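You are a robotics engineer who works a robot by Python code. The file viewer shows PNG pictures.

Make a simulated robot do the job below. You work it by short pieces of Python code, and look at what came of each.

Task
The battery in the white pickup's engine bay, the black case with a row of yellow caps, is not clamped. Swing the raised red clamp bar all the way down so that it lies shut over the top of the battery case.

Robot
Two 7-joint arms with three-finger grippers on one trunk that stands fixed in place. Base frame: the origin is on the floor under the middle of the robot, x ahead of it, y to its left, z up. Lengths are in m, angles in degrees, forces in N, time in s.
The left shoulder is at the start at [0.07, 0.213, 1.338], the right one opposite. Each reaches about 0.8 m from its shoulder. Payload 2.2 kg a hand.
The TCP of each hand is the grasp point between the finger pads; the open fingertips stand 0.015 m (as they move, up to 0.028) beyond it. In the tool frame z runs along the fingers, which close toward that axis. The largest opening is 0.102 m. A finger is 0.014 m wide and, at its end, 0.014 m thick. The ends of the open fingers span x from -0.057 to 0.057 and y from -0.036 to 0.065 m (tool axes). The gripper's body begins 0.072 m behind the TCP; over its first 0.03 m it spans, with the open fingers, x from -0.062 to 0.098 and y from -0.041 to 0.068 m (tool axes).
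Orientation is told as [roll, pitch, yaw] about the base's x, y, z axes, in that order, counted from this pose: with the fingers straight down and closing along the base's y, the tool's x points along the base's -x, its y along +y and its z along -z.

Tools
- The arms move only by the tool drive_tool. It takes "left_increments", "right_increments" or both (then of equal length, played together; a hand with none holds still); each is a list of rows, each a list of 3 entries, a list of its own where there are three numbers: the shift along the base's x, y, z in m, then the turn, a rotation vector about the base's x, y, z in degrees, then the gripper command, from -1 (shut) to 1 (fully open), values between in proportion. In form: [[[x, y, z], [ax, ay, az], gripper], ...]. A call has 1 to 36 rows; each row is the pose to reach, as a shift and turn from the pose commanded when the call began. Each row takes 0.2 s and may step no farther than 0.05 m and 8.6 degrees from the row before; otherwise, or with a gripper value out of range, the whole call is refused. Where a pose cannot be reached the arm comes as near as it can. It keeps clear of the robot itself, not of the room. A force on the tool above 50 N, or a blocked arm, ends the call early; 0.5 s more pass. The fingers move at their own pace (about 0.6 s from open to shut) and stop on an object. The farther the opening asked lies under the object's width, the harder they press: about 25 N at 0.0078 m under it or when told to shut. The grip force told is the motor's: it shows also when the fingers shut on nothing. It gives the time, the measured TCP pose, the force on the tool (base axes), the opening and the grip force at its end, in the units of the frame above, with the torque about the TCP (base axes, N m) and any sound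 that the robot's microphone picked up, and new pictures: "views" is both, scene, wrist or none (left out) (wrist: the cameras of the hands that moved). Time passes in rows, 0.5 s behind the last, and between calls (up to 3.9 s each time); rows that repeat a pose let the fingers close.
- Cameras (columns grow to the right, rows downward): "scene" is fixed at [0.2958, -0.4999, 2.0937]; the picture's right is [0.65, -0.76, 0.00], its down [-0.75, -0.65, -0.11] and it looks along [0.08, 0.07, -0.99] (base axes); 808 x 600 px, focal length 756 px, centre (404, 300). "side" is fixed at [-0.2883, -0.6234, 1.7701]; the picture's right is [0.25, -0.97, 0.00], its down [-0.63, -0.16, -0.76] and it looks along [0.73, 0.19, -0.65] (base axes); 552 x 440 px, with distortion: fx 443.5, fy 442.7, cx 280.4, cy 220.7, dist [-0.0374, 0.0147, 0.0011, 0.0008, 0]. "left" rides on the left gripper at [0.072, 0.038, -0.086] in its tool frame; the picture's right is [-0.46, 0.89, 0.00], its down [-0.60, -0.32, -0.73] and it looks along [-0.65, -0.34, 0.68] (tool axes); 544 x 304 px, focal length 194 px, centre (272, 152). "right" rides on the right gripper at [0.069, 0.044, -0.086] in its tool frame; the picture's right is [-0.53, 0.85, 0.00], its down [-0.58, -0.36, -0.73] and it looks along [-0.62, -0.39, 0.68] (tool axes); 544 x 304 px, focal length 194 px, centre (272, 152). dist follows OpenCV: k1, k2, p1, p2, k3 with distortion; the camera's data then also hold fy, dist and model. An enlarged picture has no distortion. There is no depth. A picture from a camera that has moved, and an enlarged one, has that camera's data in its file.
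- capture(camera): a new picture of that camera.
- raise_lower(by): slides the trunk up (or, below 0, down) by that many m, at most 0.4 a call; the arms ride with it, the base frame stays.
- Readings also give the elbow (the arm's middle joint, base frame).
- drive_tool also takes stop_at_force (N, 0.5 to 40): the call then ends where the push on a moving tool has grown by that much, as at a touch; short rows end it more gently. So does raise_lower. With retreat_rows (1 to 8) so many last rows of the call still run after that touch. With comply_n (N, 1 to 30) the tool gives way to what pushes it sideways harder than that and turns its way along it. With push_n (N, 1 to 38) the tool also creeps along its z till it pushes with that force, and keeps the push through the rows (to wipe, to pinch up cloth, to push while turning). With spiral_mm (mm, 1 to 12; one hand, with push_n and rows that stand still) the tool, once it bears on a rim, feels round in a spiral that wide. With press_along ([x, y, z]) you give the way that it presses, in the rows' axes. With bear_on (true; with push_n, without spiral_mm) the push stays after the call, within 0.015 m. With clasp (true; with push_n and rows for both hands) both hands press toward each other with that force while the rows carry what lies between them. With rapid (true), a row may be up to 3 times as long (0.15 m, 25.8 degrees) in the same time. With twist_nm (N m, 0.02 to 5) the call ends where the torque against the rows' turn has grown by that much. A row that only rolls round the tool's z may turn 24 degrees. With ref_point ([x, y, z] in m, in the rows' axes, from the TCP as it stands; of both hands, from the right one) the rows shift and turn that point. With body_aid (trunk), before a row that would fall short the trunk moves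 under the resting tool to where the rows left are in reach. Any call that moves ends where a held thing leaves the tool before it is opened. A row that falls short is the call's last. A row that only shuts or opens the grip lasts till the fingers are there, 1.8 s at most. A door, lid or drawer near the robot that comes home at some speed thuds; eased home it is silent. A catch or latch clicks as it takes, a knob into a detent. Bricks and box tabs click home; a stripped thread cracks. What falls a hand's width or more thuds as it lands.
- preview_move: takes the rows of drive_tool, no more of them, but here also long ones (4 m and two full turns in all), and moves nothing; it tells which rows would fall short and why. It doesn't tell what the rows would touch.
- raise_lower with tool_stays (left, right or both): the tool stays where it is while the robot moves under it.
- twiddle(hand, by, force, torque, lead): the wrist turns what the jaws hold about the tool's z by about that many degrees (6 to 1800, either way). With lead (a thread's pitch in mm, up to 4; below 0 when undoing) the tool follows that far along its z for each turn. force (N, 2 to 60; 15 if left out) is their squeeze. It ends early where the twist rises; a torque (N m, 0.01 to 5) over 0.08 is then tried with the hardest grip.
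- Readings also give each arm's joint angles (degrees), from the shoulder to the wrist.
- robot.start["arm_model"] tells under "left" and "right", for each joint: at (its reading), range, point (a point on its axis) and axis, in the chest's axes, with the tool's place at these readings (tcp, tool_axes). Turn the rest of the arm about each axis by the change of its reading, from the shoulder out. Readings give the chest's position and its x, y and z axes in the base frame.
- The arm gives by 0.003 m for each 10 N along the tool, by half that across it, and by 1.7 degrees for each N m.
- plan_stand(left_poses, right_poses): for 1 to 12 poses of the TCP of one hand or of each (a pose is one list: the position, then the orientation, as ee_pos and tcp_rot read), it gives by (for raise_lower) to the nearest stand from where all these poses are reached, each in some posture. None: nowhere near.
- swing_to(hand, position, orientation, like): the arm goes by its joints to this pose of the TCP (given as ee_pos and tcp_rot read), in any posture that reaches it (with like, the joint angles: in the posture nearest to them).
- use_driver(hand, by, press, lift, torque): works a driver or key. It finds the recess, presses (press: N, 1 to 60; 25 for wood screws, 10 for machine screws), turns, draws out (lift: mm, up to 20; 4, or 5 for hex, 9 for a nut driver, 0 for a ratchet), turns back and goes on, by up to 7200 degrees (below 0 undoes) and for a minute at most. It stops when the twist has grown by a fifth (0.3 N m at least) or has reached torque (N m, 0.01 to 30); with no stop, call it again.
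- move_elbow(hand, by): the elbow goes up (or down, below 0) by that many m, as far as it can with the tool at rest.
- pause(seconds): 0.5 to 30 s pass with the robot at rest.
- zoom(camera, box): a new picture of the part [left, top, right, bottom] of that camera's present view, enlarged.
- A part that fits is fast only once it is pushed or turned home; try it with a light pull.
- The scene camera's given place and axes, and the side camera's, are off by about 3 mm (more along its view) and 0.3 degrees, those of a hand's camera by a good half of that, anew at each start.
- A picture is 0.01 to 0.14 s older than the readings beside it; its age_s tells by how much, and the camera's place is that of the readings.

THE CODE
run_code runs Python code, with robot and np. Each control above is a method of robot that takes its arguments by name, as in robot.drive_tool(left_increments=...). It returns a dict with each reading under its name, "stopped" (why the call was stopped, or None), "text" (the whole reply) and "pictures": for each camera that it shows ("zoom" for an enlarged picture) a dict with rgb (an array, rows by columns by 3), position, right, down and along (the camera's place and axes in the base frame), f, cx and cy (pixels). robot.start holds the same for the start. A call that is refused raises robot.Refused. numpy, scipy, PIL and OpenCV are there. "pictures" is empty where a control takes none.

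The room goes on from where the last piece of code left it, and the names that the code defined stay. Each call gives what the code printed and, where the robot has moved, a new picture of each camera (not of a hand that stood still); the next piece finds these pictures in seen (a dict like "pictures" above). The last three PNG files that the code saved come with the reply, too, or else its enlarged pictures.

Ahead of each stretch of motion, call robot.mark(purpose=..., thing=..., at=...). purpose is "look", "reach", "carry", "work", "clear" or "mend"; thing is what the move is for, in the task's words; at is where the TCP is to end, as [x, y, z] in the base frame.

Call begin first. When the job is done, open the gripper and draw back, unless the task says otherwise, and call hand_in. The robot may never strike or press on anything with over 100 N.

Request:
begin()

```text
The code runs in /workdir/runs/start0.
clock: 0.0
left_ee_pos: [0.3466, -0.0492, 1.3492]
left_tcp_rot: [0.0, 0.1, 0.0]
left_wrist_force: [-0.5, -0.2, 0.5]
left_moment: [-0.03, -0.02, 0.0]
left_opening: 0.1
left_grasp_force: 0.1
left_joint angles: [127.1, 7.6, -87.6, 92.6, 127.2, -94.9, 87.4]
left_elbow: [0.3108, 0.2236, 1.5212]
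right_ee_pos: [0.3647, -0.4402, 1.3056]
right_tcp_rot: [0.0, 0.0, -0.1]
right_wrist_force: [-0.3, 0.4, 1.2]
right_moment: [0.03, 0.03, 0.04]
right_opening: 0.0993
right_grasp_force: 0.0
right_joint angles: [103.9, -11.7, 70.2, 100.8, 71.4, 108.9, 85.4]
right_elbow: [0.3583, -0.1783, 1.4187]
trunk travel left (down, up): [-0.876, 0.064]
chest position: [0.0001, -0.0007, 1.3377]
chest axes: [[1.0, 0.0, 0.0], [0.0, 1.0, 0.0], [0.0, 0.0, 1.0]]
at 0 s; pictures: scene, right, left, side
```

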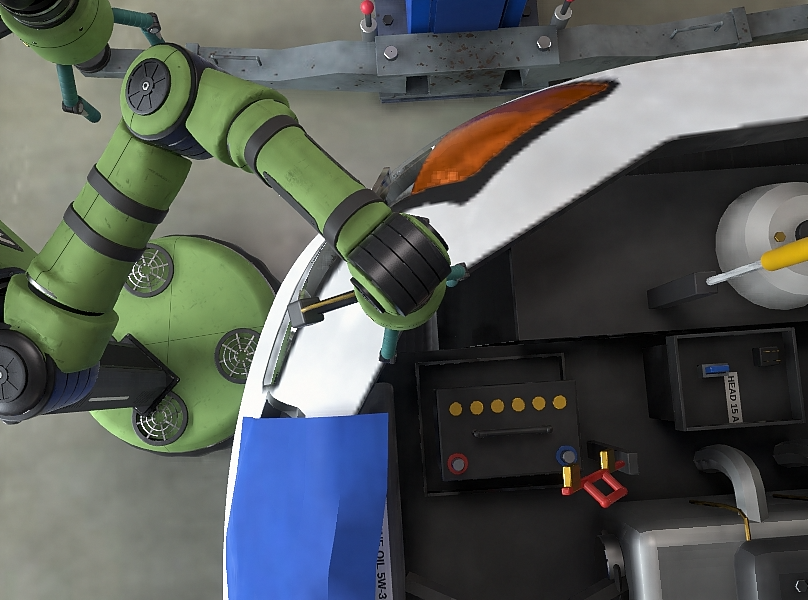

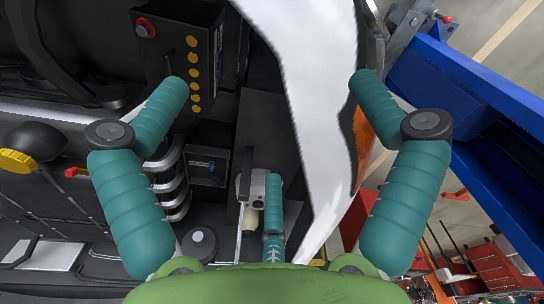

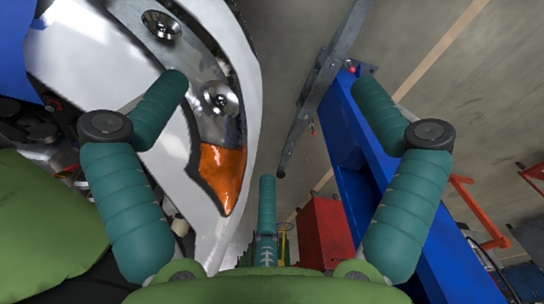

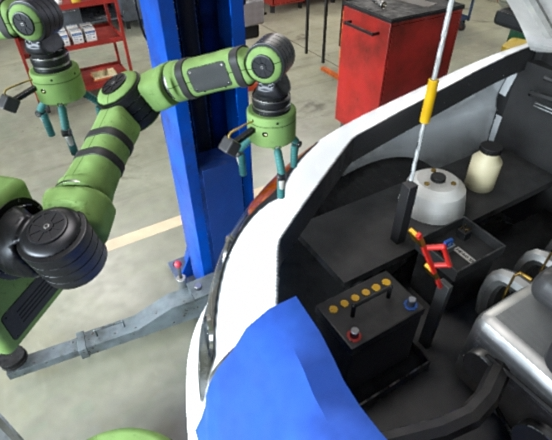

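```python
r1=robot.zoom(camera="scene", box=[520,410,680,530])
r2=robot.zoom(camera="side", box=[380,210,490,330])
r3=robot.zoom(camera="scene", box=[400,330,680,540])
Z1,Z2,Z3=[r['pictures']['zoom'] for r in (r1,r2,r3)]
for z in (Z1,Z2,Z3): print({k:(v if k!='rgb' else v.shape) for k,v in z.items()})
print(robot.start.keys())
print(robot.start['arm_model'])
```

```text
{'position': array([ 0.2958, -0.4999,  2.0937]), 'right': array([ 0.6529, -0.7574,  0.    ]), 'down': array([-0.7527, -0.6488, -0.1121]), 'along': array([ 0.0849,  0.0732, -0.9937]), 'f': 3780.5, 'cx': -576.0, 'cy': -550.0, 'age_s': 0.04, 'rgb': (600, 808, 3)}
{'position': array([-0.2883, -0.6234,  1.7701]), 'right': array([ 0.2462, -0.9692,  0.    ]), 'down': array([-0.6336, -0.1609, -0.7567]), 'along': array([ 0.7334,  0.1863, -0.6537]), 'f': 1621.0, 'cx': -292.5, 'cy': 39.6, 'age_s': 0.048, 'rgb': (443, 552, 3)}
{'position': array([ 0.2958, -0.4999,  2.0937]), 'right': array([ 0.6529, -0.7574,  0.    ]), 'down': array([-0.7527, -0.6488, -0.1121]), 'along': array([ 0.0849,  0.0732, -0.9937]), 'f': 2160.3, 'cx': 15.4, 'cy': -85.7, 'age_s': 0.04, 'rgb': (600, 808, 3)}
dict_keys(['stopped', 'text', 'clock', 'left_ee_pos', 'left_tcp_rot', 'left_wrist_force', 'left_moment', 'left_opening', 'left_grasp_force', 'left_joint angles', 'left_elbow', 'right_ee_pos', 'right_tcp_rot', 'right_wrist_force', 'right_moment', 'right_opening', 'right_grasp_force', 'right_joint angles', 'right_elbow', 'trunk travel left (down, up)', 'chest position', 'chest axes', 'pictures', 'arm_model'])
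{'left': {'at': [127.1, 7.61, -87.65, 92.56, 127.18, -94.92, 87.4], 'range': [[-66.0, 170.0], [-23.0, 147.0], [-147.0, 147.0], [2.0, 144.0], [-164.0, 164.0], [-115.0, 115.0], [-172.0, 172.0]], 'point': [[0.07, 0.1462, 0.0], [0.07, 0.2133, 0.0], [0.1415, 0.2252, 0.0541], [0.3108, 0.2247, 0.1835], [0.3376, 0.1386, 0.2085], [0.3462, -0.0498, 0.2247], [0.3462, -0.0498, 0.1697]], 'axis': [[0.0, -1.0, 0.0], [-0.6032, 0.0, 0.7976], [-0.7906, -0.1324, -0.5978], [0.607, -0.0407, -0.7937], [-0.0454, 0.9953, -0.0857], [-0.999, -0.0455, -0.0002], [-0.0002, -0.0001, 1.0]], 'slides': [False, False, False, False, False, False, False], 'tcp': [0.3462, -0.0498, 0.0112], 'tool_axes': [[-1.0, -0.0001, -0.0002], [-0.0001, 1.0, 0.0001], [0.0002, 0.0001, -1.0]]}, 'right': {'at': [103.92, -11.74, 70.16, 100.78, 71.4, 108.94, 85.4], 'range': [[-66.0, 170.0], [-23.0, 147.0], [-147.0, 147.0], [2.0, 144.0], [-164.0, 164.0], [-115.0, 115.0], [-172.0, 172.0]], 'point': [[0.07, -0.1463, 0.0], [0.07, -0.2133, 0.0], [0.156, -0.1949, 0.0213], [0.3596, -0.1784, 0.0818], [0.3803, -0.2616, 0.1194], [0.366, -0.4401, 0.1809], [0.366, -0.4401, 0.1259]], 'axis': [[0.0, -1.0, 0.0], [0.2405, 0.0, -0.9706], [0.9504, 0.2034, 0.2355], [0.2932, -0.3323, -0.8964], [-0.0754, -0.9428, 0.3248], [0.9968, -0.0798, -0.0001], [-0.0001, -0.0001, -1.0]], 'slides': [False, False, False, False, False, False, False], 'tcp': [0.366, -0.4401, -0.0326], 'tool_axes': [[-1.0, -0.0004, 0.0001], [-0.0004, 1.0, -0.0001], [-0.0001, -0.0001, -1.0]]}}
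at 0 s; pictures: 002_zoom.png, 003_zoom.png, 004_zoom.png
```

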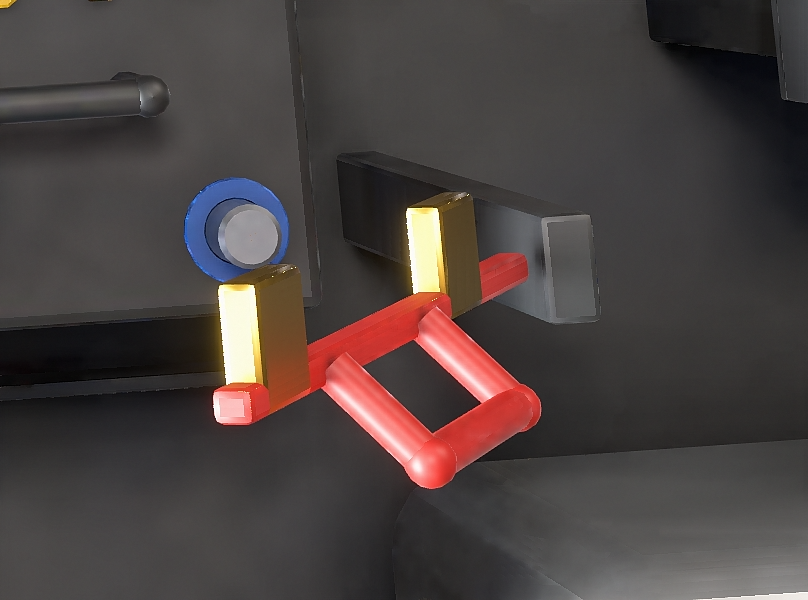

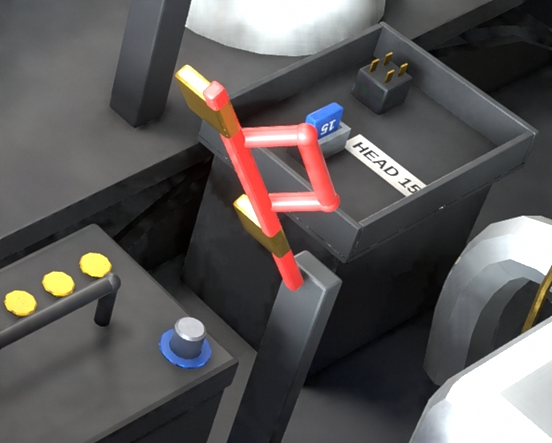

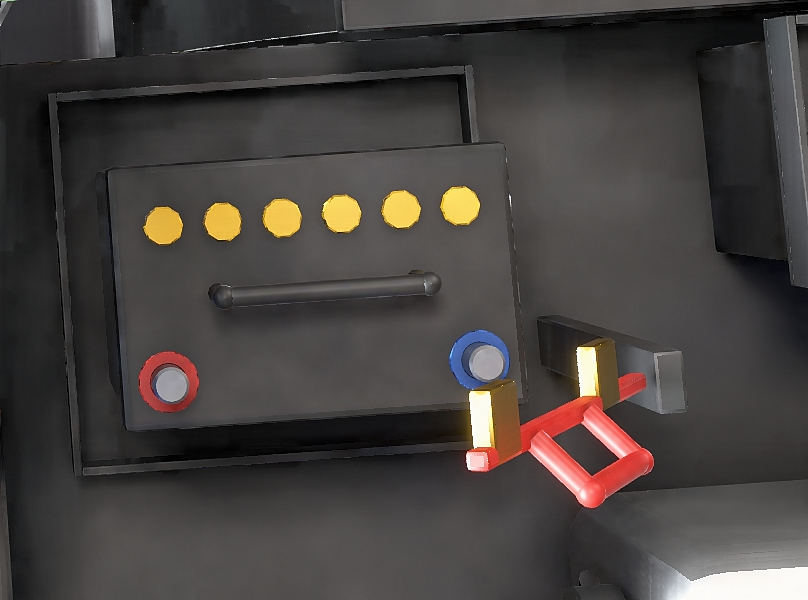

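```python
def ray(c,u,v):
    d=np.array(c['along'])+np.array(c['right'])*(u-c['cx'])/c['f']+np.array(c['down'])*(v-c['cy'])/c['f']
    return np.array(c['position']),d/np.linalg.norm(d)
def tri(*obs):
    A=np.zeros((3,3));b=np.zeros(3);R=[]
    for c,u,v in obs:
        p,d=ray(c,u,v);M=np.eye(3)-np.outer(d,d);A+=M;b+=M@p;R.append((p,M))
    x=np.linalg.solve(A,b)
    return x,[round(float(np.linalg.norm(M@(x-p))),4) for p,M in R]
def proj(c,x):
    d=np.array(x)-c['position'];z=d@c['along']
    return np.array([c['cx']+c['f']*(d@c['right'])/z,c['cy']+c['f']*(d@c['down'])/z])
def onz(c,u,v,z):
    p,d=ray(c,u,v);return p+d*(z-p[2])/d[2]
np.set_printoptions(precision=4,suppress=True)
P={}
for n,a,b in [('tip',(232,406),(215,91)),('h_up',(431,463),(306,134)),('h_lo',(517,408),(330,201)),('root_up',(335,368),(240,138)),('root_lo',(428,318),(269,203)),('hinge',(520,268),(294,283)),('post',(571,268),(318,269)),('blue',(249,235),(189,328)),('bh',(152,96),(113,281)),('pad_up',(237,287),(183,69))]:
    P[n],e=tri((Z1,*a),(Z2,*b));print(n,P[n],e)
for n,a,b in [('cap6',(460,205),(95,264)),('cap5',(401,209),(58,283)),('cap4',(341,213),(20,302))]:
    P[n],e=tri((Z3,*a),(Z2,*b));print(n,P[n],e)
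r4=robot.zoom(camera="side", box=[300,220,480,400]);Z4=r4['pictures']['zoom']
r5=robot.zoom(camera="right", box=[40,0,260,200]);Z5=r5['pictures']['zoom']
r6=robot.zoom(camera="side", box=[395,220,475,300]);Z6=r6['pictures']['zoom']
```

```text
tip [ 0.3244 -0.7143  1.2436] [0.004, 0.004]
h_up [ 0.3454 -0.7655  1.2074] [0.0037, 0.0037]
h_lo [ 0.3735 -0.7942  1.1379] [0.0041, 0.0041]
root_up [ 0.3483 -0.7374  1.1952] [0.0025, 0.0025]
root_lo [ 0.3772 -0.7663  1.1255] [0.0033, 0.0033]
hinge [ 0.4123 -0.8024  1.0301] [0.0028, 0.0028]
post [ 0.4209 -0.8131  1.0361] [0.0045, 0.0045]
blue [ 0.3712 -0.7434  1.0196] [0.0039, 0.0039]
bh [ 0.3819 -0.6959  1.0358] [0.0043, 0.0043]
pad_up [ 0.3455 -0.7002  1.2363] [0.0038, 0.0038]
cap6 [ 0.4239 -0.6879  1.0023] [0.004, 0.004]
cap5 [ 0.4032 -0.6669  1.0017] [0.0041, 0.0041]
cap4 [ 0.3821 -0.6455  1.0018] [0.0042, 0.0042]
at 0 s; pictures: 005_zoom.png, 006_zoom.png, 007_zoom.png
```

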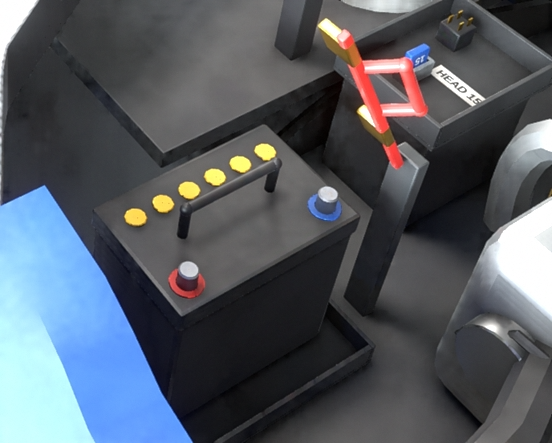

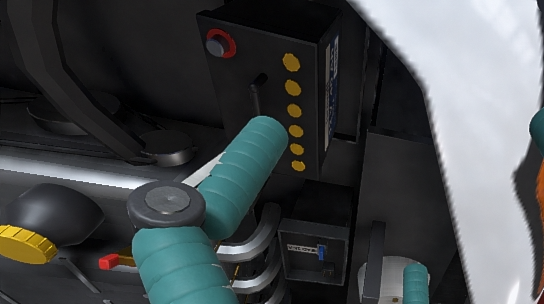

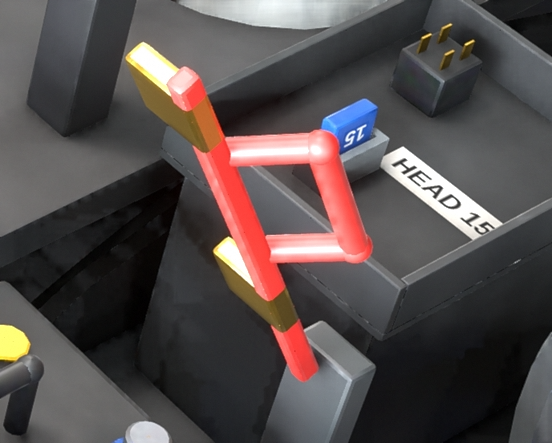

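```python
S=robot.start['pictures']
print({k:(v if k!='rgb' else v.shape) for k,v in S['right'].items()})
Zs=robot.zoom(camera="side", box=[0,0,552,440])['pictures']['zoom']
print({k:(v if k!='rgb' else v.shape) for k,v in Zs.items()})
sc=S['scene'];sd=S['side']
for n,a,b in [('prop base',(712,281),(412,181)),('prop yellow',(765,262),(425,122)),('cover corner',(388,414),(296,297))]:
    print(n,*tri((sc,*a),(sd,*b)))
caps3=[(163,225),(222,221),(282,217),(341,213),(401,209),(460,205)]
caps4=[(136,216),(163,203),(189,190),(215,177),(240,164),(265,152)]
caps5=[(291,62),(293,88),(294,111),(295,131),(297,149),(298,166)]
for a,b,c in zip(caps3,caps4,caps5):
    print(tri((Z3,*a),(Z4,*b)),tri((Z3,*a),(Z5,*c)),tri((Z4,*b),(Z5,*c)))
print('red term',tri((Z3,173,384),(Z4,188,269)),tri((Z3,173,384),(Z5,214,47)),tri((Z4,188,269),(Z5,214,47)))
G1=robot.zoom(camera="side", box=[205,90,325,210])['pictures']['zoom']
G2=robot.zoom(camera="side", box=[0,50,120,170])['pictures']['zoom']
G3=robot.zoom(camera="scene", box=[280,220,480,380])['pictures']['zoom']
```

```text
{'position': array([ 0.2955, -0.3966,  1.3909]), 'right': array([ 0.5346,  0.8451, -0.0017]), 'down': array([ 0.5773, -0.3636,  0.7312]), 'along': array([ 0.6174, -0.3918, -0.6822]), 'f': 193.9, 'cx': 272.0, 'cy': 152.0, 'age_s': 0.021, 'rgb': (304, 544, 3)}
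{'position': array([-0.2883, -0.6234,  1.7701]), 'right': array([ 0.2462, -0.9692,  0.    ]), 'down': array([-0.6336, -0.1609, -0.7567]), 'along': array([ 0.7334,  0.1863, -0.6537]), 'f': 434.9, 'cx': 280.9, 'cy': 222.6, 'age_s': 0.048, 'rgb': (443, 552, 3)}
prop base [ 0.6566 -0.716   1.1279] [0.0026, 0.0026]
prop yellow [ 0.6487 -0.7116  1.2926] [0.0041, 0.0041]
cover corner [ 0.2548 -0.5124  1.0967] [0.0041, 0.0041]
(array([ 0.3195, -0.5822,  1.0019]), [0.0046, 0.0046]) (array([ 0.3178, -0.5763,  1.0205]), [0.0006, 0.0006]) (array([ 0.3188, -0.586 ,  1.0028]), [0.0011, 0.0011])
(array([ 0.3403, -0.6033,  1.0013]), [0.0046, 0.0046]) (array([ 0.3385, -0.5971,  1.0202]), [0.0004, 0.0004]) (array([ 0.3405, -0.6075,  1.0018]), [0.0004, 0.0004])
(array([ 0.3613, -0.6245,  1.0008]), [0.0042, 0.0042]) (array([ 0.3589, -0.6183,  1.0203]), [0.0007, 0.0007]) (array([ 0.3611, -0.6288,  1.0025]), [0.0003, 0.0003])
(array([ 0.3821, -0.6457,  1.0011]), [0.0043, 0.0043]) (array([ 0.3791, -0.6392,  1.0195]), [0.001, 0.001]) (array([ 0.3816, -0.65  ,  1.0031]), [0.0002, 0.0002])
(array([ 0.4032, -0.6668,  1.0014]), [0.004, 0.004]) (array([ 0.4005, -0.6609,  1.0159]), [0.0009, 0.0009]) (array([ 0.4034, -0.6707,  1.0024]), [0.0, 0.0])
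(array([ 0.4241, -0.6882,  1.001 ]), [0.0041, 0.0041]) (array([ 0.421 , -0.6817,  1.0166]), [0.0008, 0.0008]) (array([ 0.4246, -0.6924,  1.0022]), [0.0005, 0.0005])
red term (array([ 0.2634, -0.634 ,  1.0178]), [0.004, 0.004]) (array([ 0.263 , -0.6281,  1.0335]), [0.0004, 0.0004]) (array([ 0.2618, -0.6373,  1.0203]), [0.0007, 0.0007])
at 0 s; pictures: 009_zoom.png, 010_zoom.png, 011_zoom.png
```

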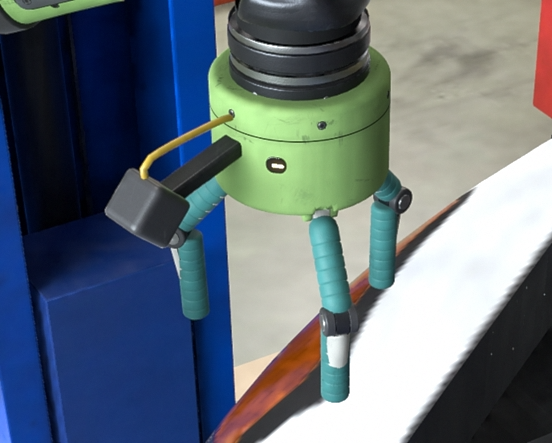

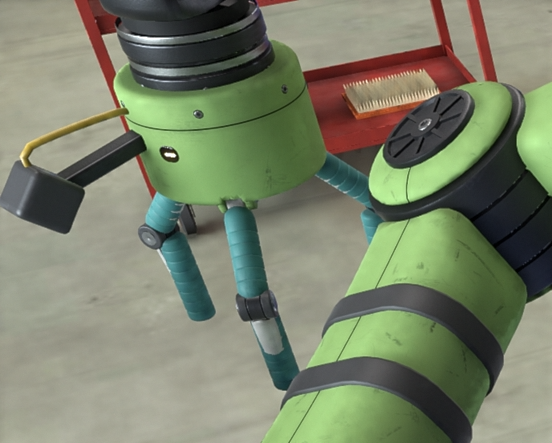

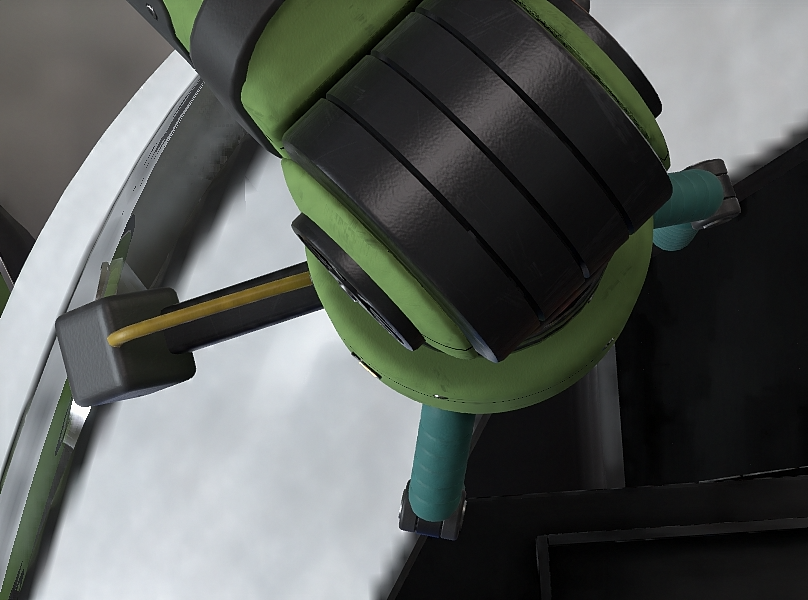

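```python
from scipy.spatial.transform import Rotation as Rot
from scipy.optimize import least_squares
tcp0=np.array(robot.start['right_ee_pos'])
for a in (90,210,330):
    d=np.array([np.cos(np.radians(a)),np.sin(np.radians(a)),0])*0.0575
    print(a,proj(G1,tcp0+d+[0,0,-0.012]),proj(G3,tcp0+d+[0,0,-0.012]),proj(G1,tcp0+d+[0,0,0.036]),proj(G3,tcp0+d+[0,0,0.036]))
OBS=[]
def add(n,g,c,uv,s): OBS.append((n,g,c,np.array(uv,float),s))
for i,(a,b,c) in enumerate(zip(caps3,caps4,caps5)):
    add(f'c{i}','scene',Z3,a,1.5);add(f'c{i}','side',Z4,b,1);add(f'c{i}','right',Z5,c,1)
add('red','scene',Z3,(173,384),1.5);add('red','side',Z4,(188,269),1);add('red','right',Z5,(214,47),1)
for n,a,b in [('tip',(232,406),(183,81)),('h_up',(431,463),(322,147)),('h_lo',(517,408),(355,245)),('post',(571,268),(337,348))]:
    add(n,'scene',Z1,a,2.5);add(n,'side',Z6,b,2.5)
add('blue','scene',Z1,(249,235),2);add('blue','side',Z2,(189,328),1.5)
def adj(c,p):
    R=np.array([c['right'],c['down'],c['along']]).T
    R2=R@Rot.from_rotvec(p[3:]).as_matrix()
    d=dict(c);d['position']=c['position']+R@p[:3];d['right'],d['down'],d['along']=R2.T
    return d
def BA():
    names=list(dict.fromkeys(o[0] for o in OBS));gs=['scene','side','right']
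    X0=np.array([tri(*[(o[2],*o[3]) for o in OBS if o[0]==n])[0] for n in names])
    sig=np.array([[.003,.003,.005,.005,.005,.005]]*2+[[.0017,.0017,.003,.003,.003,.003]])
    def f(x):
        C=x[:18].reshape(3,6);X=x[18:].reshape(-1,3)
        return np.concatenate([(proj(adj(c,C[gs.index(g)]),X[names.index(n)])-uv)/s for n,g,c,uv,s in OBS]+[(C/sig).ravel()])
    r=least_squares(f,np.r_[np.zeros(18),X0.ravel()])
    print('cost',r.cost)
    return dict(zip(gs,r.x[:18].reshape(3,6))),dict(zip(names,r.x[18:].reshape(-1,3)))
C,X=BA()
print(C)
U=X['c5']-X['c0'];U[2]=0;U/=np.linalg.norm(U);V=np.cross([0,0,1],U);W=np.array([0,0,1.])
print(U,V,np.degrees(np.arctan2(U[1],U[0])))
for n,x in X.items(): print(n,x,np.array([(x-X['post'])@U,(x-X['post'])@V]))
for a in (90,210,330):
    d=np.array([np.cos(np.radians(a)),np.sin(np.radians(a)),0])*0.0575
    print(a,proj(adj(G1,C['side']),tcp0+d+[0,0,-0.012]),proj(adj(G3,C['scene']),tcp0+d+[0,0,-0.012]),proj(adj(G1,C['side']),tcp0+d+[0,0,0.036]),proj(adj(G3,C['scene']),tcp0+d+[0,0,0.036]))
d=X['h_up']-X['h_lo'];print(np.linalg.norm(d),np.degrees(np.arctan2(d[2],-d@U)))
for uv in [(388,414),(383,500),(378,590)]:
    x=onz(adj(sc,C['scene']),*uv,1.097);print(x,(x-X['post'])@U,(x-X['post'])@V)
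```

```text
90 [191.9607 303.2876] [340.6428 166.1644] [186.4594 222.9689] [331.0407 137.7572]
210 [330.4438 385.5098] [455.0725 496.0127] [330.3412 303.0028] [452.6009 488.1493]
330 [377.1689 274.0292] [683.8294 230.7061] [378.854  194.5896] [695.7477 206.2731]
cost 2.426033383921893
{'scene': array([ 0.0012,  0.0011,  0.0003, -0.0021,  0.0017, -0.0007]), 'side': array([-0.0019, -0.0012, -0.001 ,  0.0033, -0.0024, -0.0006]), 'right': array([-0.0001, -0.0002,  0.0008,  0.0003,  0.0001, -0.0001])}
[ 0.7033 -0.7109  0.    ] [ 0.7109  0.7033 -0.    ] -45.30946611486601
c0 [ 0.3182 -0.5818  1.0099] [-0.2337  0.0889]
c1 [ 0.3391 -0.6028  1.0094] [-0.204  0.089]
c2 [ 0.3599 -0.6239  1.0096] [-0.1744  0.0889]
c3 [ 0.3804 -0.6449  1.01  ] [-0.1451  0.0887]
c4 [ 0.4016 -0.6658  1.0098] [-0.1153  0.089 ]
c5 [ 0.4223 -0.687   1.0097] [-0.0857  0.0889]
red [ 0.2626 -0.6334  1.0255] [-0.2361  0.0131]
tip [ 0.3237 -0.7127  1.2496] [-0.1368  0.0008]
h_up [ 0.3447 -0.7641  1.2132] [-0.0854 -0.0205]
h_lo [ 0.3725 -0.7918  1.1458] [-0.0462 -0.0202]
post [ 0.4194 -0.8104  1.0447] [0. 0.]
blue [ 0.37   -0.7421  1.0277] [-0.0833  0.013 ]
90 [199.966  311.2475] [331.5172 156.2617] [194.6939 231.2202] [321.6571 127.5803]
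210 [338.401 393.534] [445.7518 486.252 ] [338.5082 311.2979] [443.013  478.1393]
330 [384.7802 282.0377] [674.7877 221.0709] [386.6336 202.8696] [686.4668 196.3898]
0.07801904235594542 59.840314303418324
[ 0.2536 -0.5127  1.097 ] -0.32825376499750003 0.09153800764356679
[ 0.1666 -0.5796  1.097 ] -0.34188710210059176 -0.017400780250551074
[ 0.0779 -0.6481  1.097 ] -0.35550645728959895 -0.12860542988977056
at 0 s; pictures: none, as the robot has not moved
```

```python
H=X['post']-0.012*U;H[2]=1.035
HN,HV=0.0257,-0.0205
def bdir(a): a=np.radians(a);return -np.cos(a)*U+np.sin(a)*W
def ndir(a): a=np.radians(a);return np.sin(a)*U+np.cos(a)*W
R0=np.diag([-1.,1,-1])
yaw=np.degrees(np.arctan2(U[1],U[0]))+30
def Rtool(th): return Rot.from_rotvec(-np.radians(th)*V)*Rot.from_euler('z',yaw,degrees=True)
print('tool z',Rtool(23).as_matrix()@R0[:,2])
def pose(a,s,gap,th):
    R=Rtool(th);z=R.as_matrix()@R0[:,2];far=np.cos(np.radians(th))*U+np.sin(np.radians(th))*W
    c=H+s*bdir(a)+(HN+0.011+gap)*ndir(a)+HV*V
    return c+0.004*far-0.018*z,R
def rows_from(p0,Ra,poses,g):
    return [[(p-p0).tolist(),(R*Ra.inv()).as_rotvec(degrees=True).tolist(),float(gi)] for (p,R),gi in zip(poses,np.broadcast_to(g,len(poses)))]
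def seg(a,b,r,n=12): return [(a+(b-a)*t,r) for t in np.linspace(0,1,n)]
def hand_pts(p,R,rf=0.008):
    M=R.as_matrix()@R0;L=[];B=[]
    for a in (90,210,330):
        d=np.array([np.cos(np.radians(a)),np.sin(np.radians(a)),0])
        L+=seg(d*rf+[0,0,.019],d*rf+[0,0,-.025],.007)
        B+=seg(d*(rf+.007)+[0,0,-.028],d*.031+[0,0,-.07],.01)
    for a in np.radians(np.arange(0,360,15)):
        for r in (.02,.04):
            for z in (-.078,-.1,-.12): B.append((np.array([r*np.cos(a),r*np.sin(a),z]),.006))
    B.append((np.array([.076,.048,-.094]),.023))
    return [[(p+M@q,r) for q,r in K] for K in (L,B)]
def clamp_pts(a):
    b,n=bdir(a),ndir(a);o=HN*n+HV*V
    L=seg(H,H+.246*b,.006,40)+seg(H+.113*b+o,H+.191*b+o,.006,20)+seg(H+.191*b,H+.191*b+o,.005)
    for v in (.01,.02,.028): L+=seg(H+.205*b+v*V,H+.24*b+v*V,.006)
    return L
def clr(A,B):
    a=np.array([x for x,r in A]);b=np.array([x for x,r in B])
    return (np.linalg.norm(a[:,None]-b[None],axis=2)-np.array([r for x,r in A])[:,None]-np.array([r for x,r in B])[None]).min()
Rs=Rot.from_euler('xyz',robot.start['right_tcp_rot'],degrees=True)
pA,RA=pose(60,0.178,0.014,23)
c1=tcp0+np.array([0,-0.16,0.01]);c2=pA+0.105*bdir(70)
N=16
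tt=np.linspace(0,1,400);B=np.array([(1-t)**3*tcp0+3*t*(1-t)**2*c1+3*t*t*(1-t)*c2+t**3*pA for t in tt])
sl=np.r_[0,np.cumsum(np.linalg.norm(np.diff(B,axis=0),axis=1))];sl/=sl[-1]
appr=[]
for i in range(1,N+1):
    t=i/N;e=t*t*(3-2*t);p=np.array([np.interp(e,sl,B[:,k]) for k in range(3)])
    t2=min(1,t/0.85);e2=t2*t2*(3-2*t2)
    R=Rot.from_rotvec((RA*Rs.inv()).as_rotvec()*e2)*Rs
    appr.append((p,R));print(p,[round(clr(K,clamp_pts(60)),3) for K in hand_pts(p,R)])
arc=[pose(a,0.175,0,15+8*a/60) for a in range(60,-1,-6)]
for a,(p,R) in zip(range(60,-1,-6),arc): print(a,p,[round(clr(K,clamp_pts(a)),3) for K in hand_pts(p,R)])
print(robot.preview_move(right_increments=rows_from(tcp0,Rs,appr+arc,-1))['text'])
```

```text
tool z [ 0.2748 -0.2778 -0.9205]
[ 0.3647 -0.4444  1.3059] [np.float64(0.24), np.float64(0.244)]
[ 0.3646 -0.4563  1.3066] [np.float64(0.228), np.float64(0.235)]
[ 0.3643 -0.4748  1.3078] [np.float64(0.21), np.float64(0.219)]
[ 0.3636 -0.4988  1.3093] [np.float64(0.186), np.float64(0.198)]
[ 0.3624 -0.5272  1.3109] [np.float64(0.159), np.float64(0.175)]
[ 0.3607 -0.5588  1.3123] [np.float64(0.129), np.float64(0.15)]
[ 0.3586 -0.5927  1.313 ] [np.float64(0.098), np.float64(0.125)]
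[ 0.3562 -0.6277  1.3124] [np.float64(0.068), np.float64(0.102)]
[ 0.354  -0.6626  1.3097] [np.float64(0.042), np.float64(0.083)]
[ 0.3523 -0.696   1.304 ] [np.float64(0.029), np.float64(0.067)]
[ 0.3517 -0.7261  1.2942] [np.float64(0.028), np.float64(0.055)]
[ 0.3527 -0.7507  1.28  ] [np.float64(0.035), np.float64(0.046)]
[ 0.3554 -0.7675  1.2632] [np.float64(0.021), np.float64(0.04)]
[ 0.3587 -0.7767  1.2475] [np.float64(0.015), np.float64(0.038)]
[ 0.3613 -0.7808  1.2366] [np.float64(0.014), np.float64(0.032)]
[ 0.3623 -0.7819  1.2326] [np.float64(0.013), np.float64(0.029)]
60 [ 0.3548 -0.7743  1.223 ] [np.float64(-0.0), np.float64(0.019)]
54 [ 0.3427 -0.7621  1.2163] [np.float64(-0.0), np.float64(0.021)]
48 [ 0.3312 -0.7504  1.2078] [np.float64(-0.0), np.float64(0.023)]
42 [ 0.3203 -0.7395  1.1976] [np.float64(-0.0), np.float64(0.025)]
36 [ 0.3103 -0.7293  1.1858] [np.float64(-0.0), np.float64(0.028)]
30 [ 0.3012 -0.7201  1.1726] [np.float64(-0.001), np.float64(0.03)]
24 [ 0.2931 -0.712   1.1581] [np.float64(-0.001), np.float64(0.032)]
18 [ 0.2862 -0.7049  1.1424] [np.float64(-0.001), np.float64(0.034)]
12 [ 0.2804 -0.6991  1.1257] [np.float64(-0.001), np.float64(0.036)]
6 [ 0.2759 -0.6946  1.1082] [np.float64(-0.001), np.float64(0.038)]
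0 [ 0.2727 -0.6913  1.0901] [np.float64(-0.001), np.float64(0.04)]
every row is in reach
at 0 s; pictures: scene, side
```

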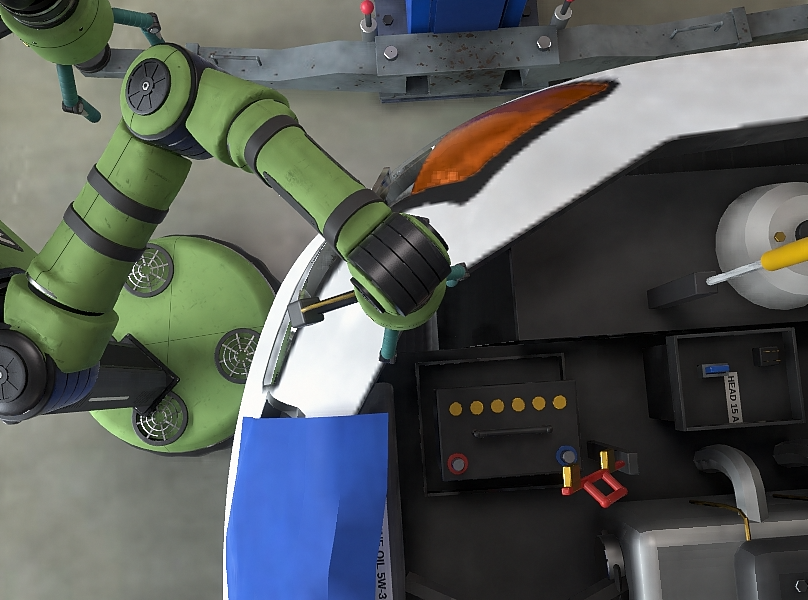

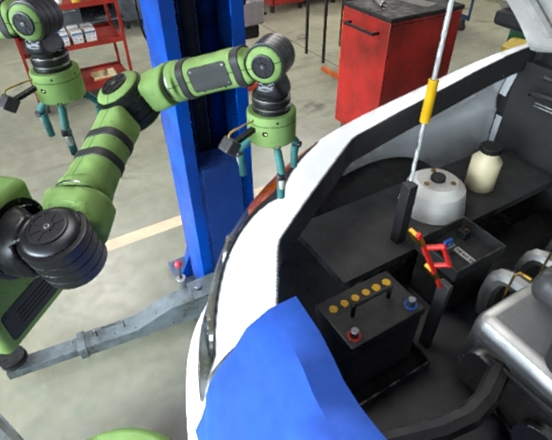

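```python
robot.mark(purpose="reach",thing="red clamp bar",at=pA.tolist())
g=np.clip(1-2*np.arange(1,N+1)/6,-1,1)
r=robot.drive_tool(right_increments=rows_from(tcp0,Rs,appr,g),views="both")
print(r['text'])
cur=(pA,RA)
A1=robot.zoom(camera="side", box=[395,210,475,290])['pictures']['zoom']
A2=robot.zoom(camera="right", box=[172,60,372,200])['pictures']['zoom']
A3=robot.zoom(camera="scene", box=[520,410,680,530])['pictures']['zoom']
A0=r['pictures']['right']
```

```text
clock: 3.8
left_ee_pos: [0.3466, -0.049, 1.3492]
left_tcp_rot: [0.0, 0.1, 0.0]
left_wrist_force: [0.0, -0.1, -0.6]
left_moment: [-0.03, -0.01, 0.0]
left_opening: 0.1
left_grasp_force: 0.0
left_joint angles: [127.1, 7.6, -87.6, 92.6, 127.2, -94.9, 87.4]
left_elbow: [0.3108, 0.2236, 1.5212]
right_ee_pos: [0.3637, -0.7828, 1.2317]
right_tcp_rot: [-12.2, -19.8, -12.7]
right_wrist_force: [0.5, 0.2, -1.3]
right_moment: [-0.02, 0.02, 0.0]
right_opening: 0.0
right_grasp_force: 24.7
right_joint angles: [108.1, 46.1, 85.8, 37.0, 90.0, 76.7, 109.6]
right_elbow: [0.2481, -0.4493, 1.3985]
right joints allow a turn about the tool's z of: [60.0, -280.0]
trunk travel left (down, up): [-0.876, 0.064]
chest position: [0.0001, -0.0006, 1.3376]
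chest axes: [[1.0, 0.0, 0.0], [0.0, 1.0, -0.0001], [0.0, 0.0001, 1.0]]
at 4 s; pictures: scene, right, side, 015_zoom.png, 016_zoom.png, 017_zoom.png
```

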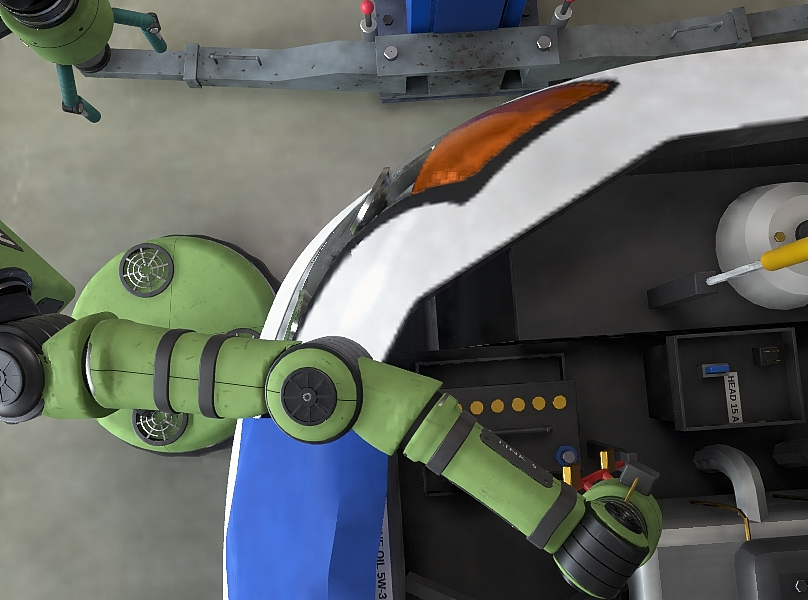

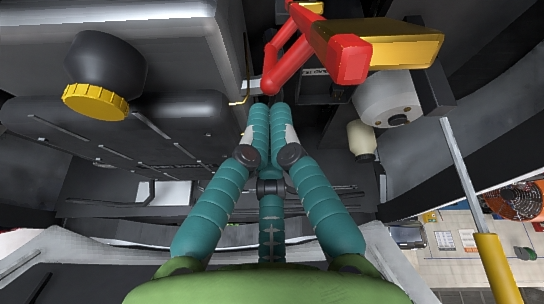

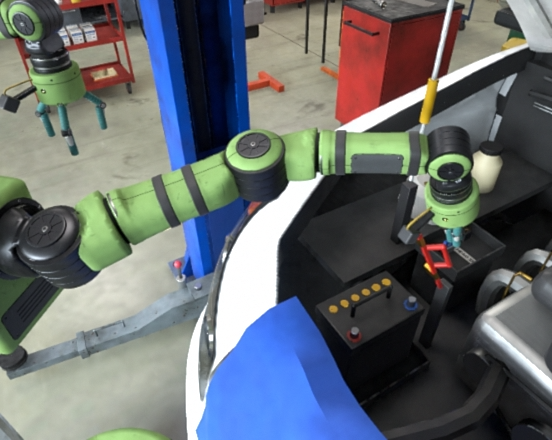

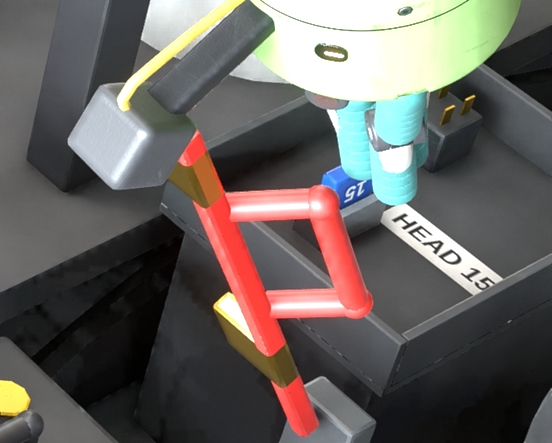

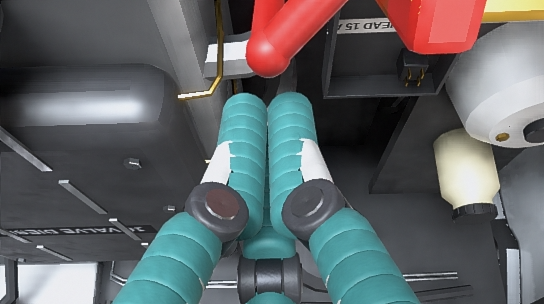

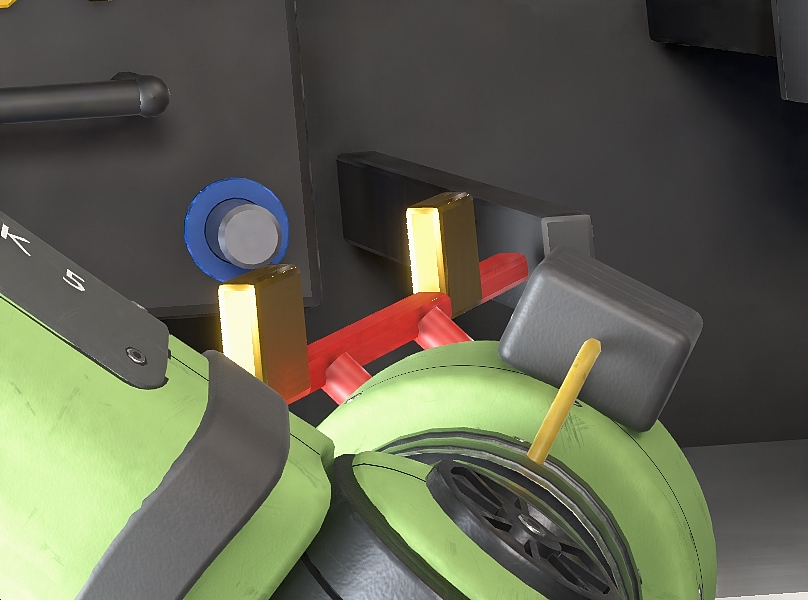

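```python
add('h_up','right',A2,(268,56),1.5)
add('tip','right',A0,(355,62),2.5)
add('h_lo','right',A0,(271,49),1.5)
C,X=BA()
for n in ('tip','h_up','h_lo','post','red','blue','c0'): x=X[n];print(n,x,np.array([(x-H)@U,(x-H)@V,(x-H)@bdir(60),(x-H)@ndir(60)]))
pm=np.array(r['right_ee_pos']);M=Rot.from_euler('xyz',r['right_tcp_rot'],degrees=True).as_matrix()@R0
for a,b in [((394,186),(244,115)),((361,163),(291,114))]:
    x,e=tri((adj(A1,C['side']),*a),(adj(A2,C['right']),*b));print(x,e,M.T@(x-pm),np.array([(x-H)@V,(x-H)@bdir(60),(x-H)@ndir(60)]))
_=robot.zoom(camera="side", box=[380,120,520,300])
_=robot.zoom(camera="scene", box=[500,420,720,600])
_=robot.zoom(camera="right", box=[220,0,460,135])
```

```text
cost 4.249384558140576
tip [ 0.325  -0.7156  1.2449] [-0.1218 -0.0004  0.2427 -0.0005]
h_up [ 0.3463 -0.767   1.2089] [-0.0702 -0.0214  0.1857  0.0261]
h_lo [ 0.3742 -0.7952  1.1401] [-0.0306 -0.0214  0.1063  0.026 ]
post [ 0.4214 -0.8141  1.0387] [ 0.016  -0.0011 -0.0048  0.0157]
red [ 0.2632 -0.6358  1.0208] [-0.222   0.0118  0.0987 -0.1993]
blue [ 0.3716 -0.7452  1.0219] [-0.0679  0.0119  0.0226 -0.0654]
c0 [ 0.3193 -0.584   1.0046] [-0.2194  0.0881  0.0834 -0.2052]
[ 0.3576 -0.7899  1.2108] [0.0001, 0.0001] [ 0.0112 -0.0043  0.0195] [-0.0295  0.1752  0.048 ]
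[ 0.3672 -0.7798  1.2108] [0.0004, 0.0004] [0.0045 0.0079 0.0194] [-0.0156  0.1755  0.0477]
at 4 s; pictures: 019_zoom.png, 020_zoom.png, 021_zoom.png
```

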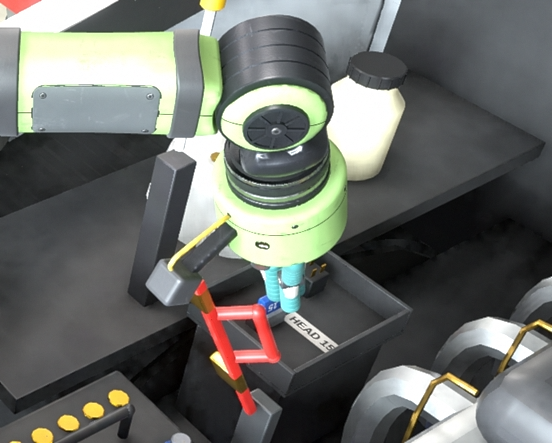

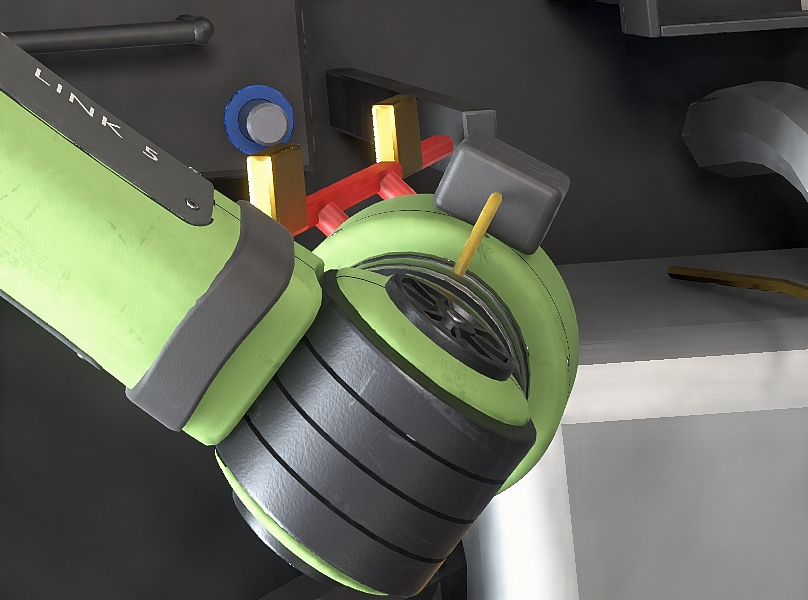

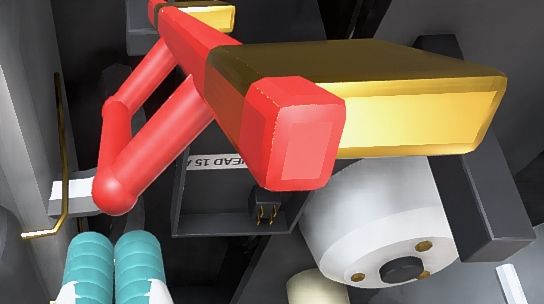

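```python
H=X['post']-0.012*U;H[2]=1.030
HN=float((X['h_up']-H)@ndir(60));HV=float((X['h_up']-H)@V);print(H,HN,HV,(X['h_up']-H)@bdir(60))
th=lambda a:15+8*max(a,0)/60
path=[pose(60,0.175,0.006,23)]+[pose(a,0.170,0,th(a)) for a in np.arange(60,8.9,-3)]
robot.mark(purpose="work",thing="red clamp bar",at=path[-1][0].tolist())
r=robot.drive_tool(right_increments=rows_from(*cur,path,-1),stop_at_force=20,views="both")
print(r['text'],r['stopped'],path[-1][0])
if not r['stopped']: cur=path[-1]
B1=robot.zoom(camera="side", box=[320,240,460,370])['pictures']['zoom']
B2=robot.zoom(camera="right", box=[172,20,412,160])['pictures']['zoom']
B3=robot.zoom(camera="scene", box=[420,380,660,560])['pictures']['zoom']
B0=r['pictures']['right']
```

```text
[ 0.413  -0.8055  1.03  ] 0.02514590412148692 -0.020325191489303774 0.19205811469394057
clock: 11.2
left_ee_pos: [0.3469, -0.0489, 1.3491]
left_tcp_rot: [0.0, 0.1, 0.0]
left_wrist_force: [0.0, -1.0, -0.3]
left_moment: [-0.01, 0.01, 0.0]
left_opening: 0.1
left_grasp_force: 0.1
left_joint angles: [127.1, 7.6, -87.6, 92.6, 127.2, -94.9, 87.4]
left_elbow: [0.3108, 0.2236, 1.5212]
right_ee_pos: [0.2852, -0.7022, 1.1109]
right_tcp_rot: [-8.6, -14.0, -14.3]
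right_wrist_force: [-0.4, 0.5, 0.7]
right_moment: [-0.02, -0.01, 0.0]
right_opening: 0.0
right_grasp_force: 25.2
right_joint angles: [99.1, 31.4, 99.6, 80.5, 95.4, 70.8, 80.9]
right_elbow: [0.3084, -0.3952, 1.3695]
right joints allow a turn about the tool's z of: [90.0, -280.0]
trunk travel left (down, up): [-0.876, 0.064]
chest position: [0.0003, -0.0005, 1.3376]
chest axes: [[1.0, 0.0, -0.0002], [0.0, 1.0, -0.0002], [0.0002, 0.0002, 1.0]] None [ 0.2836 -0.7036  1.1107]
at 11 s; pictures: scene, right, side, 023_zoom.png, 024_zoom.png, 025_zoom.png
```

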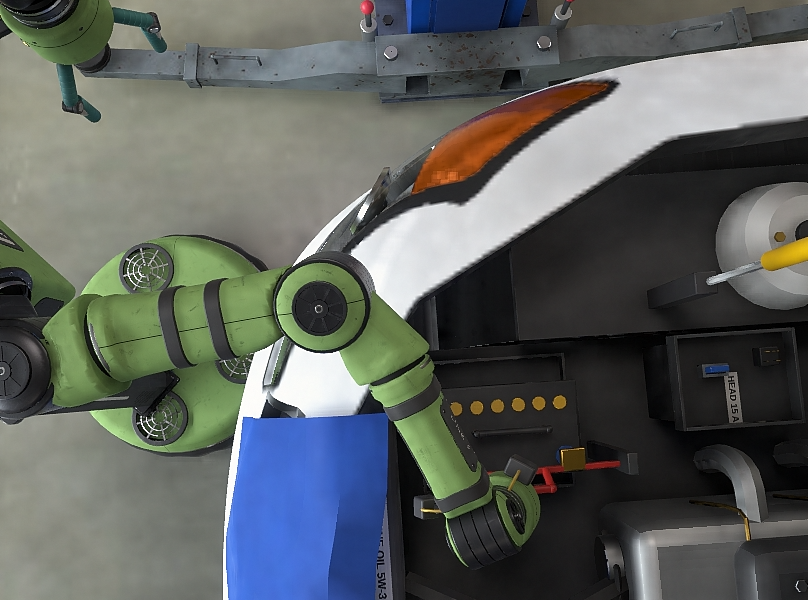

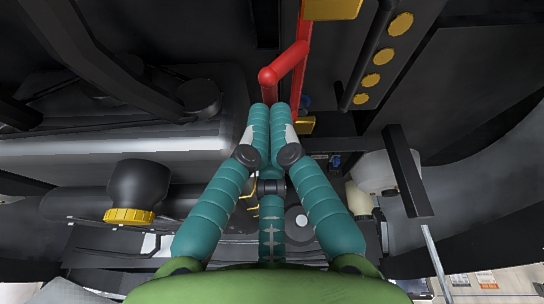

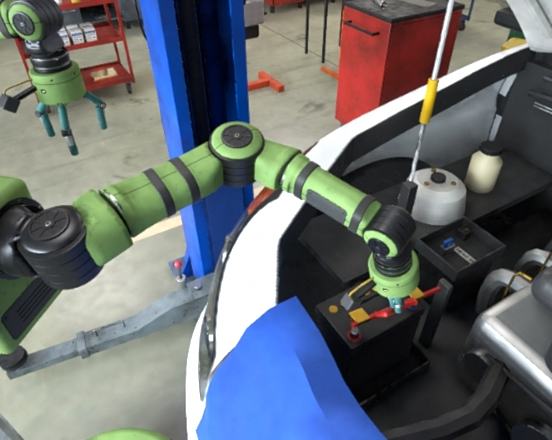

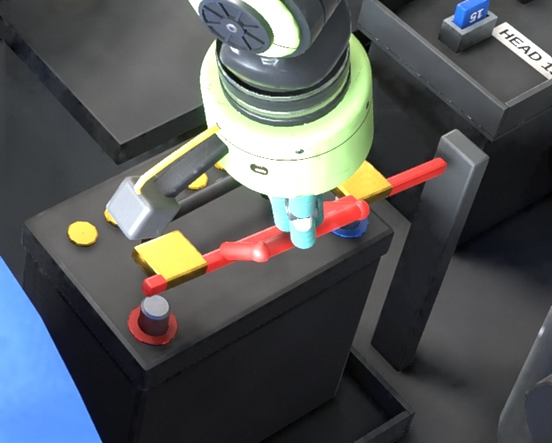

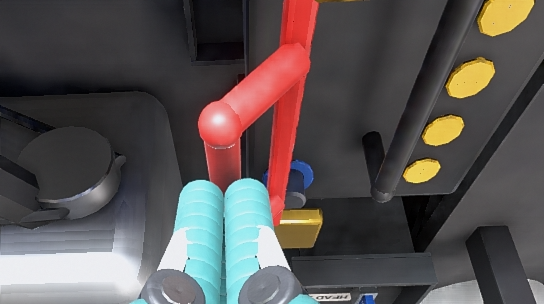

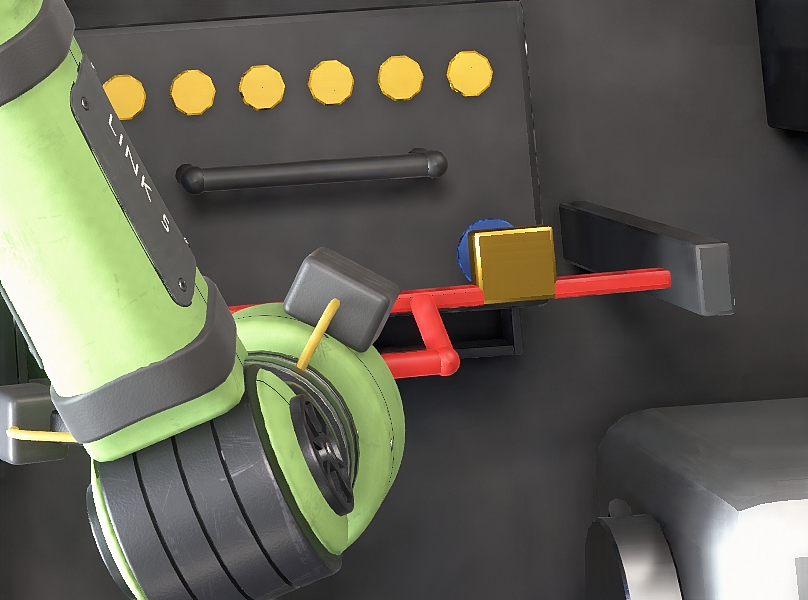

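```python
angs=[8,6.5,5,3.8,2.8]+list(np.arange(2,-3.6,-0.5))
path=[pose(a,0.170,0,th(a)) for a in angs]
robot.mark(purpose="work",thing="red clamp bar",at=pose(0,0.170,0,15)[0].tolist())
r=robot.drive_tool(right_increments=rows_from(*cur,path,-1),stop_at_force=9,views="both")
print(r['text'],r['stopped'],pose(0,0.170,0,15)[0])
D1=robot.zoom(camera="side", box=[335,265,455,360])['pictures']['zoom']
D2=robot.zoom(camera="right", box=[200,0,440,150])['pictures']['zoom']
D3=robot.zoom(camera="scene", box=[420,380,660,560])['pictures']['zoom']
```

```text
clock: 15.0
left_ee_pos: [0.347, -0.0493, 1.3491]
left_tcp_rot: [0.0, 0.1, 0.0]
left_wrist_force: [-0.2, 1.1, 0.5]
left_moment: [-0.01, -0.06, 0.0]
left_opening: 0.1
left_grasp_force: 0.1
left_joint angles: [127.1, 7.6, -87.6, 92.5, 127.2, -95.0, 87.4]
left_elbow: [0.3108, 0.2236, 1.5212]
right_ee_pos: [0.28, -0.6972, 1.0842]
right_tcp_rot: [-7.7, -12.8, -14.4]
right_wrist_force: [-0.3, 1.5, 1.7]
right_moment: [0.04, -0.03, 0.0]
right_opening: 0.0
right_grasp_force: 25.0
right_joint angles: [96.3, 32.1, 103.1, 80.3, 96.1, 69.1, 80.2]
right_elbow: [0.3079, -0.3978, 1.3575]
right joints allow a turn about the tool's z of: [90.0, -280.0]
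trunk travel left (down, up): [-0.876, 0.064]
chest position: [-0.0007, 0.0003, 1.339]
chest axes: [[1.0, 0.0, 0.0001], [0.0, 1.0, -0.0006], [-0.0001, 0.0006, 1.0]]
stopped in row 17 (right hand): the force on the tool changed by as much as was asked; the commanded pose now lies on the row's line, as far along as the tool got stopped in row 17 (right hand): the force on the tool changed by as much as was asked; the commanded pose now lies on the row's line, as far along as the tool got [ 0.2784 -0.6984  1.0846]
at 15 s; pictures: scene, right, side, 028_zoom.png, 029_zoom.png, 030_zoom.png
```

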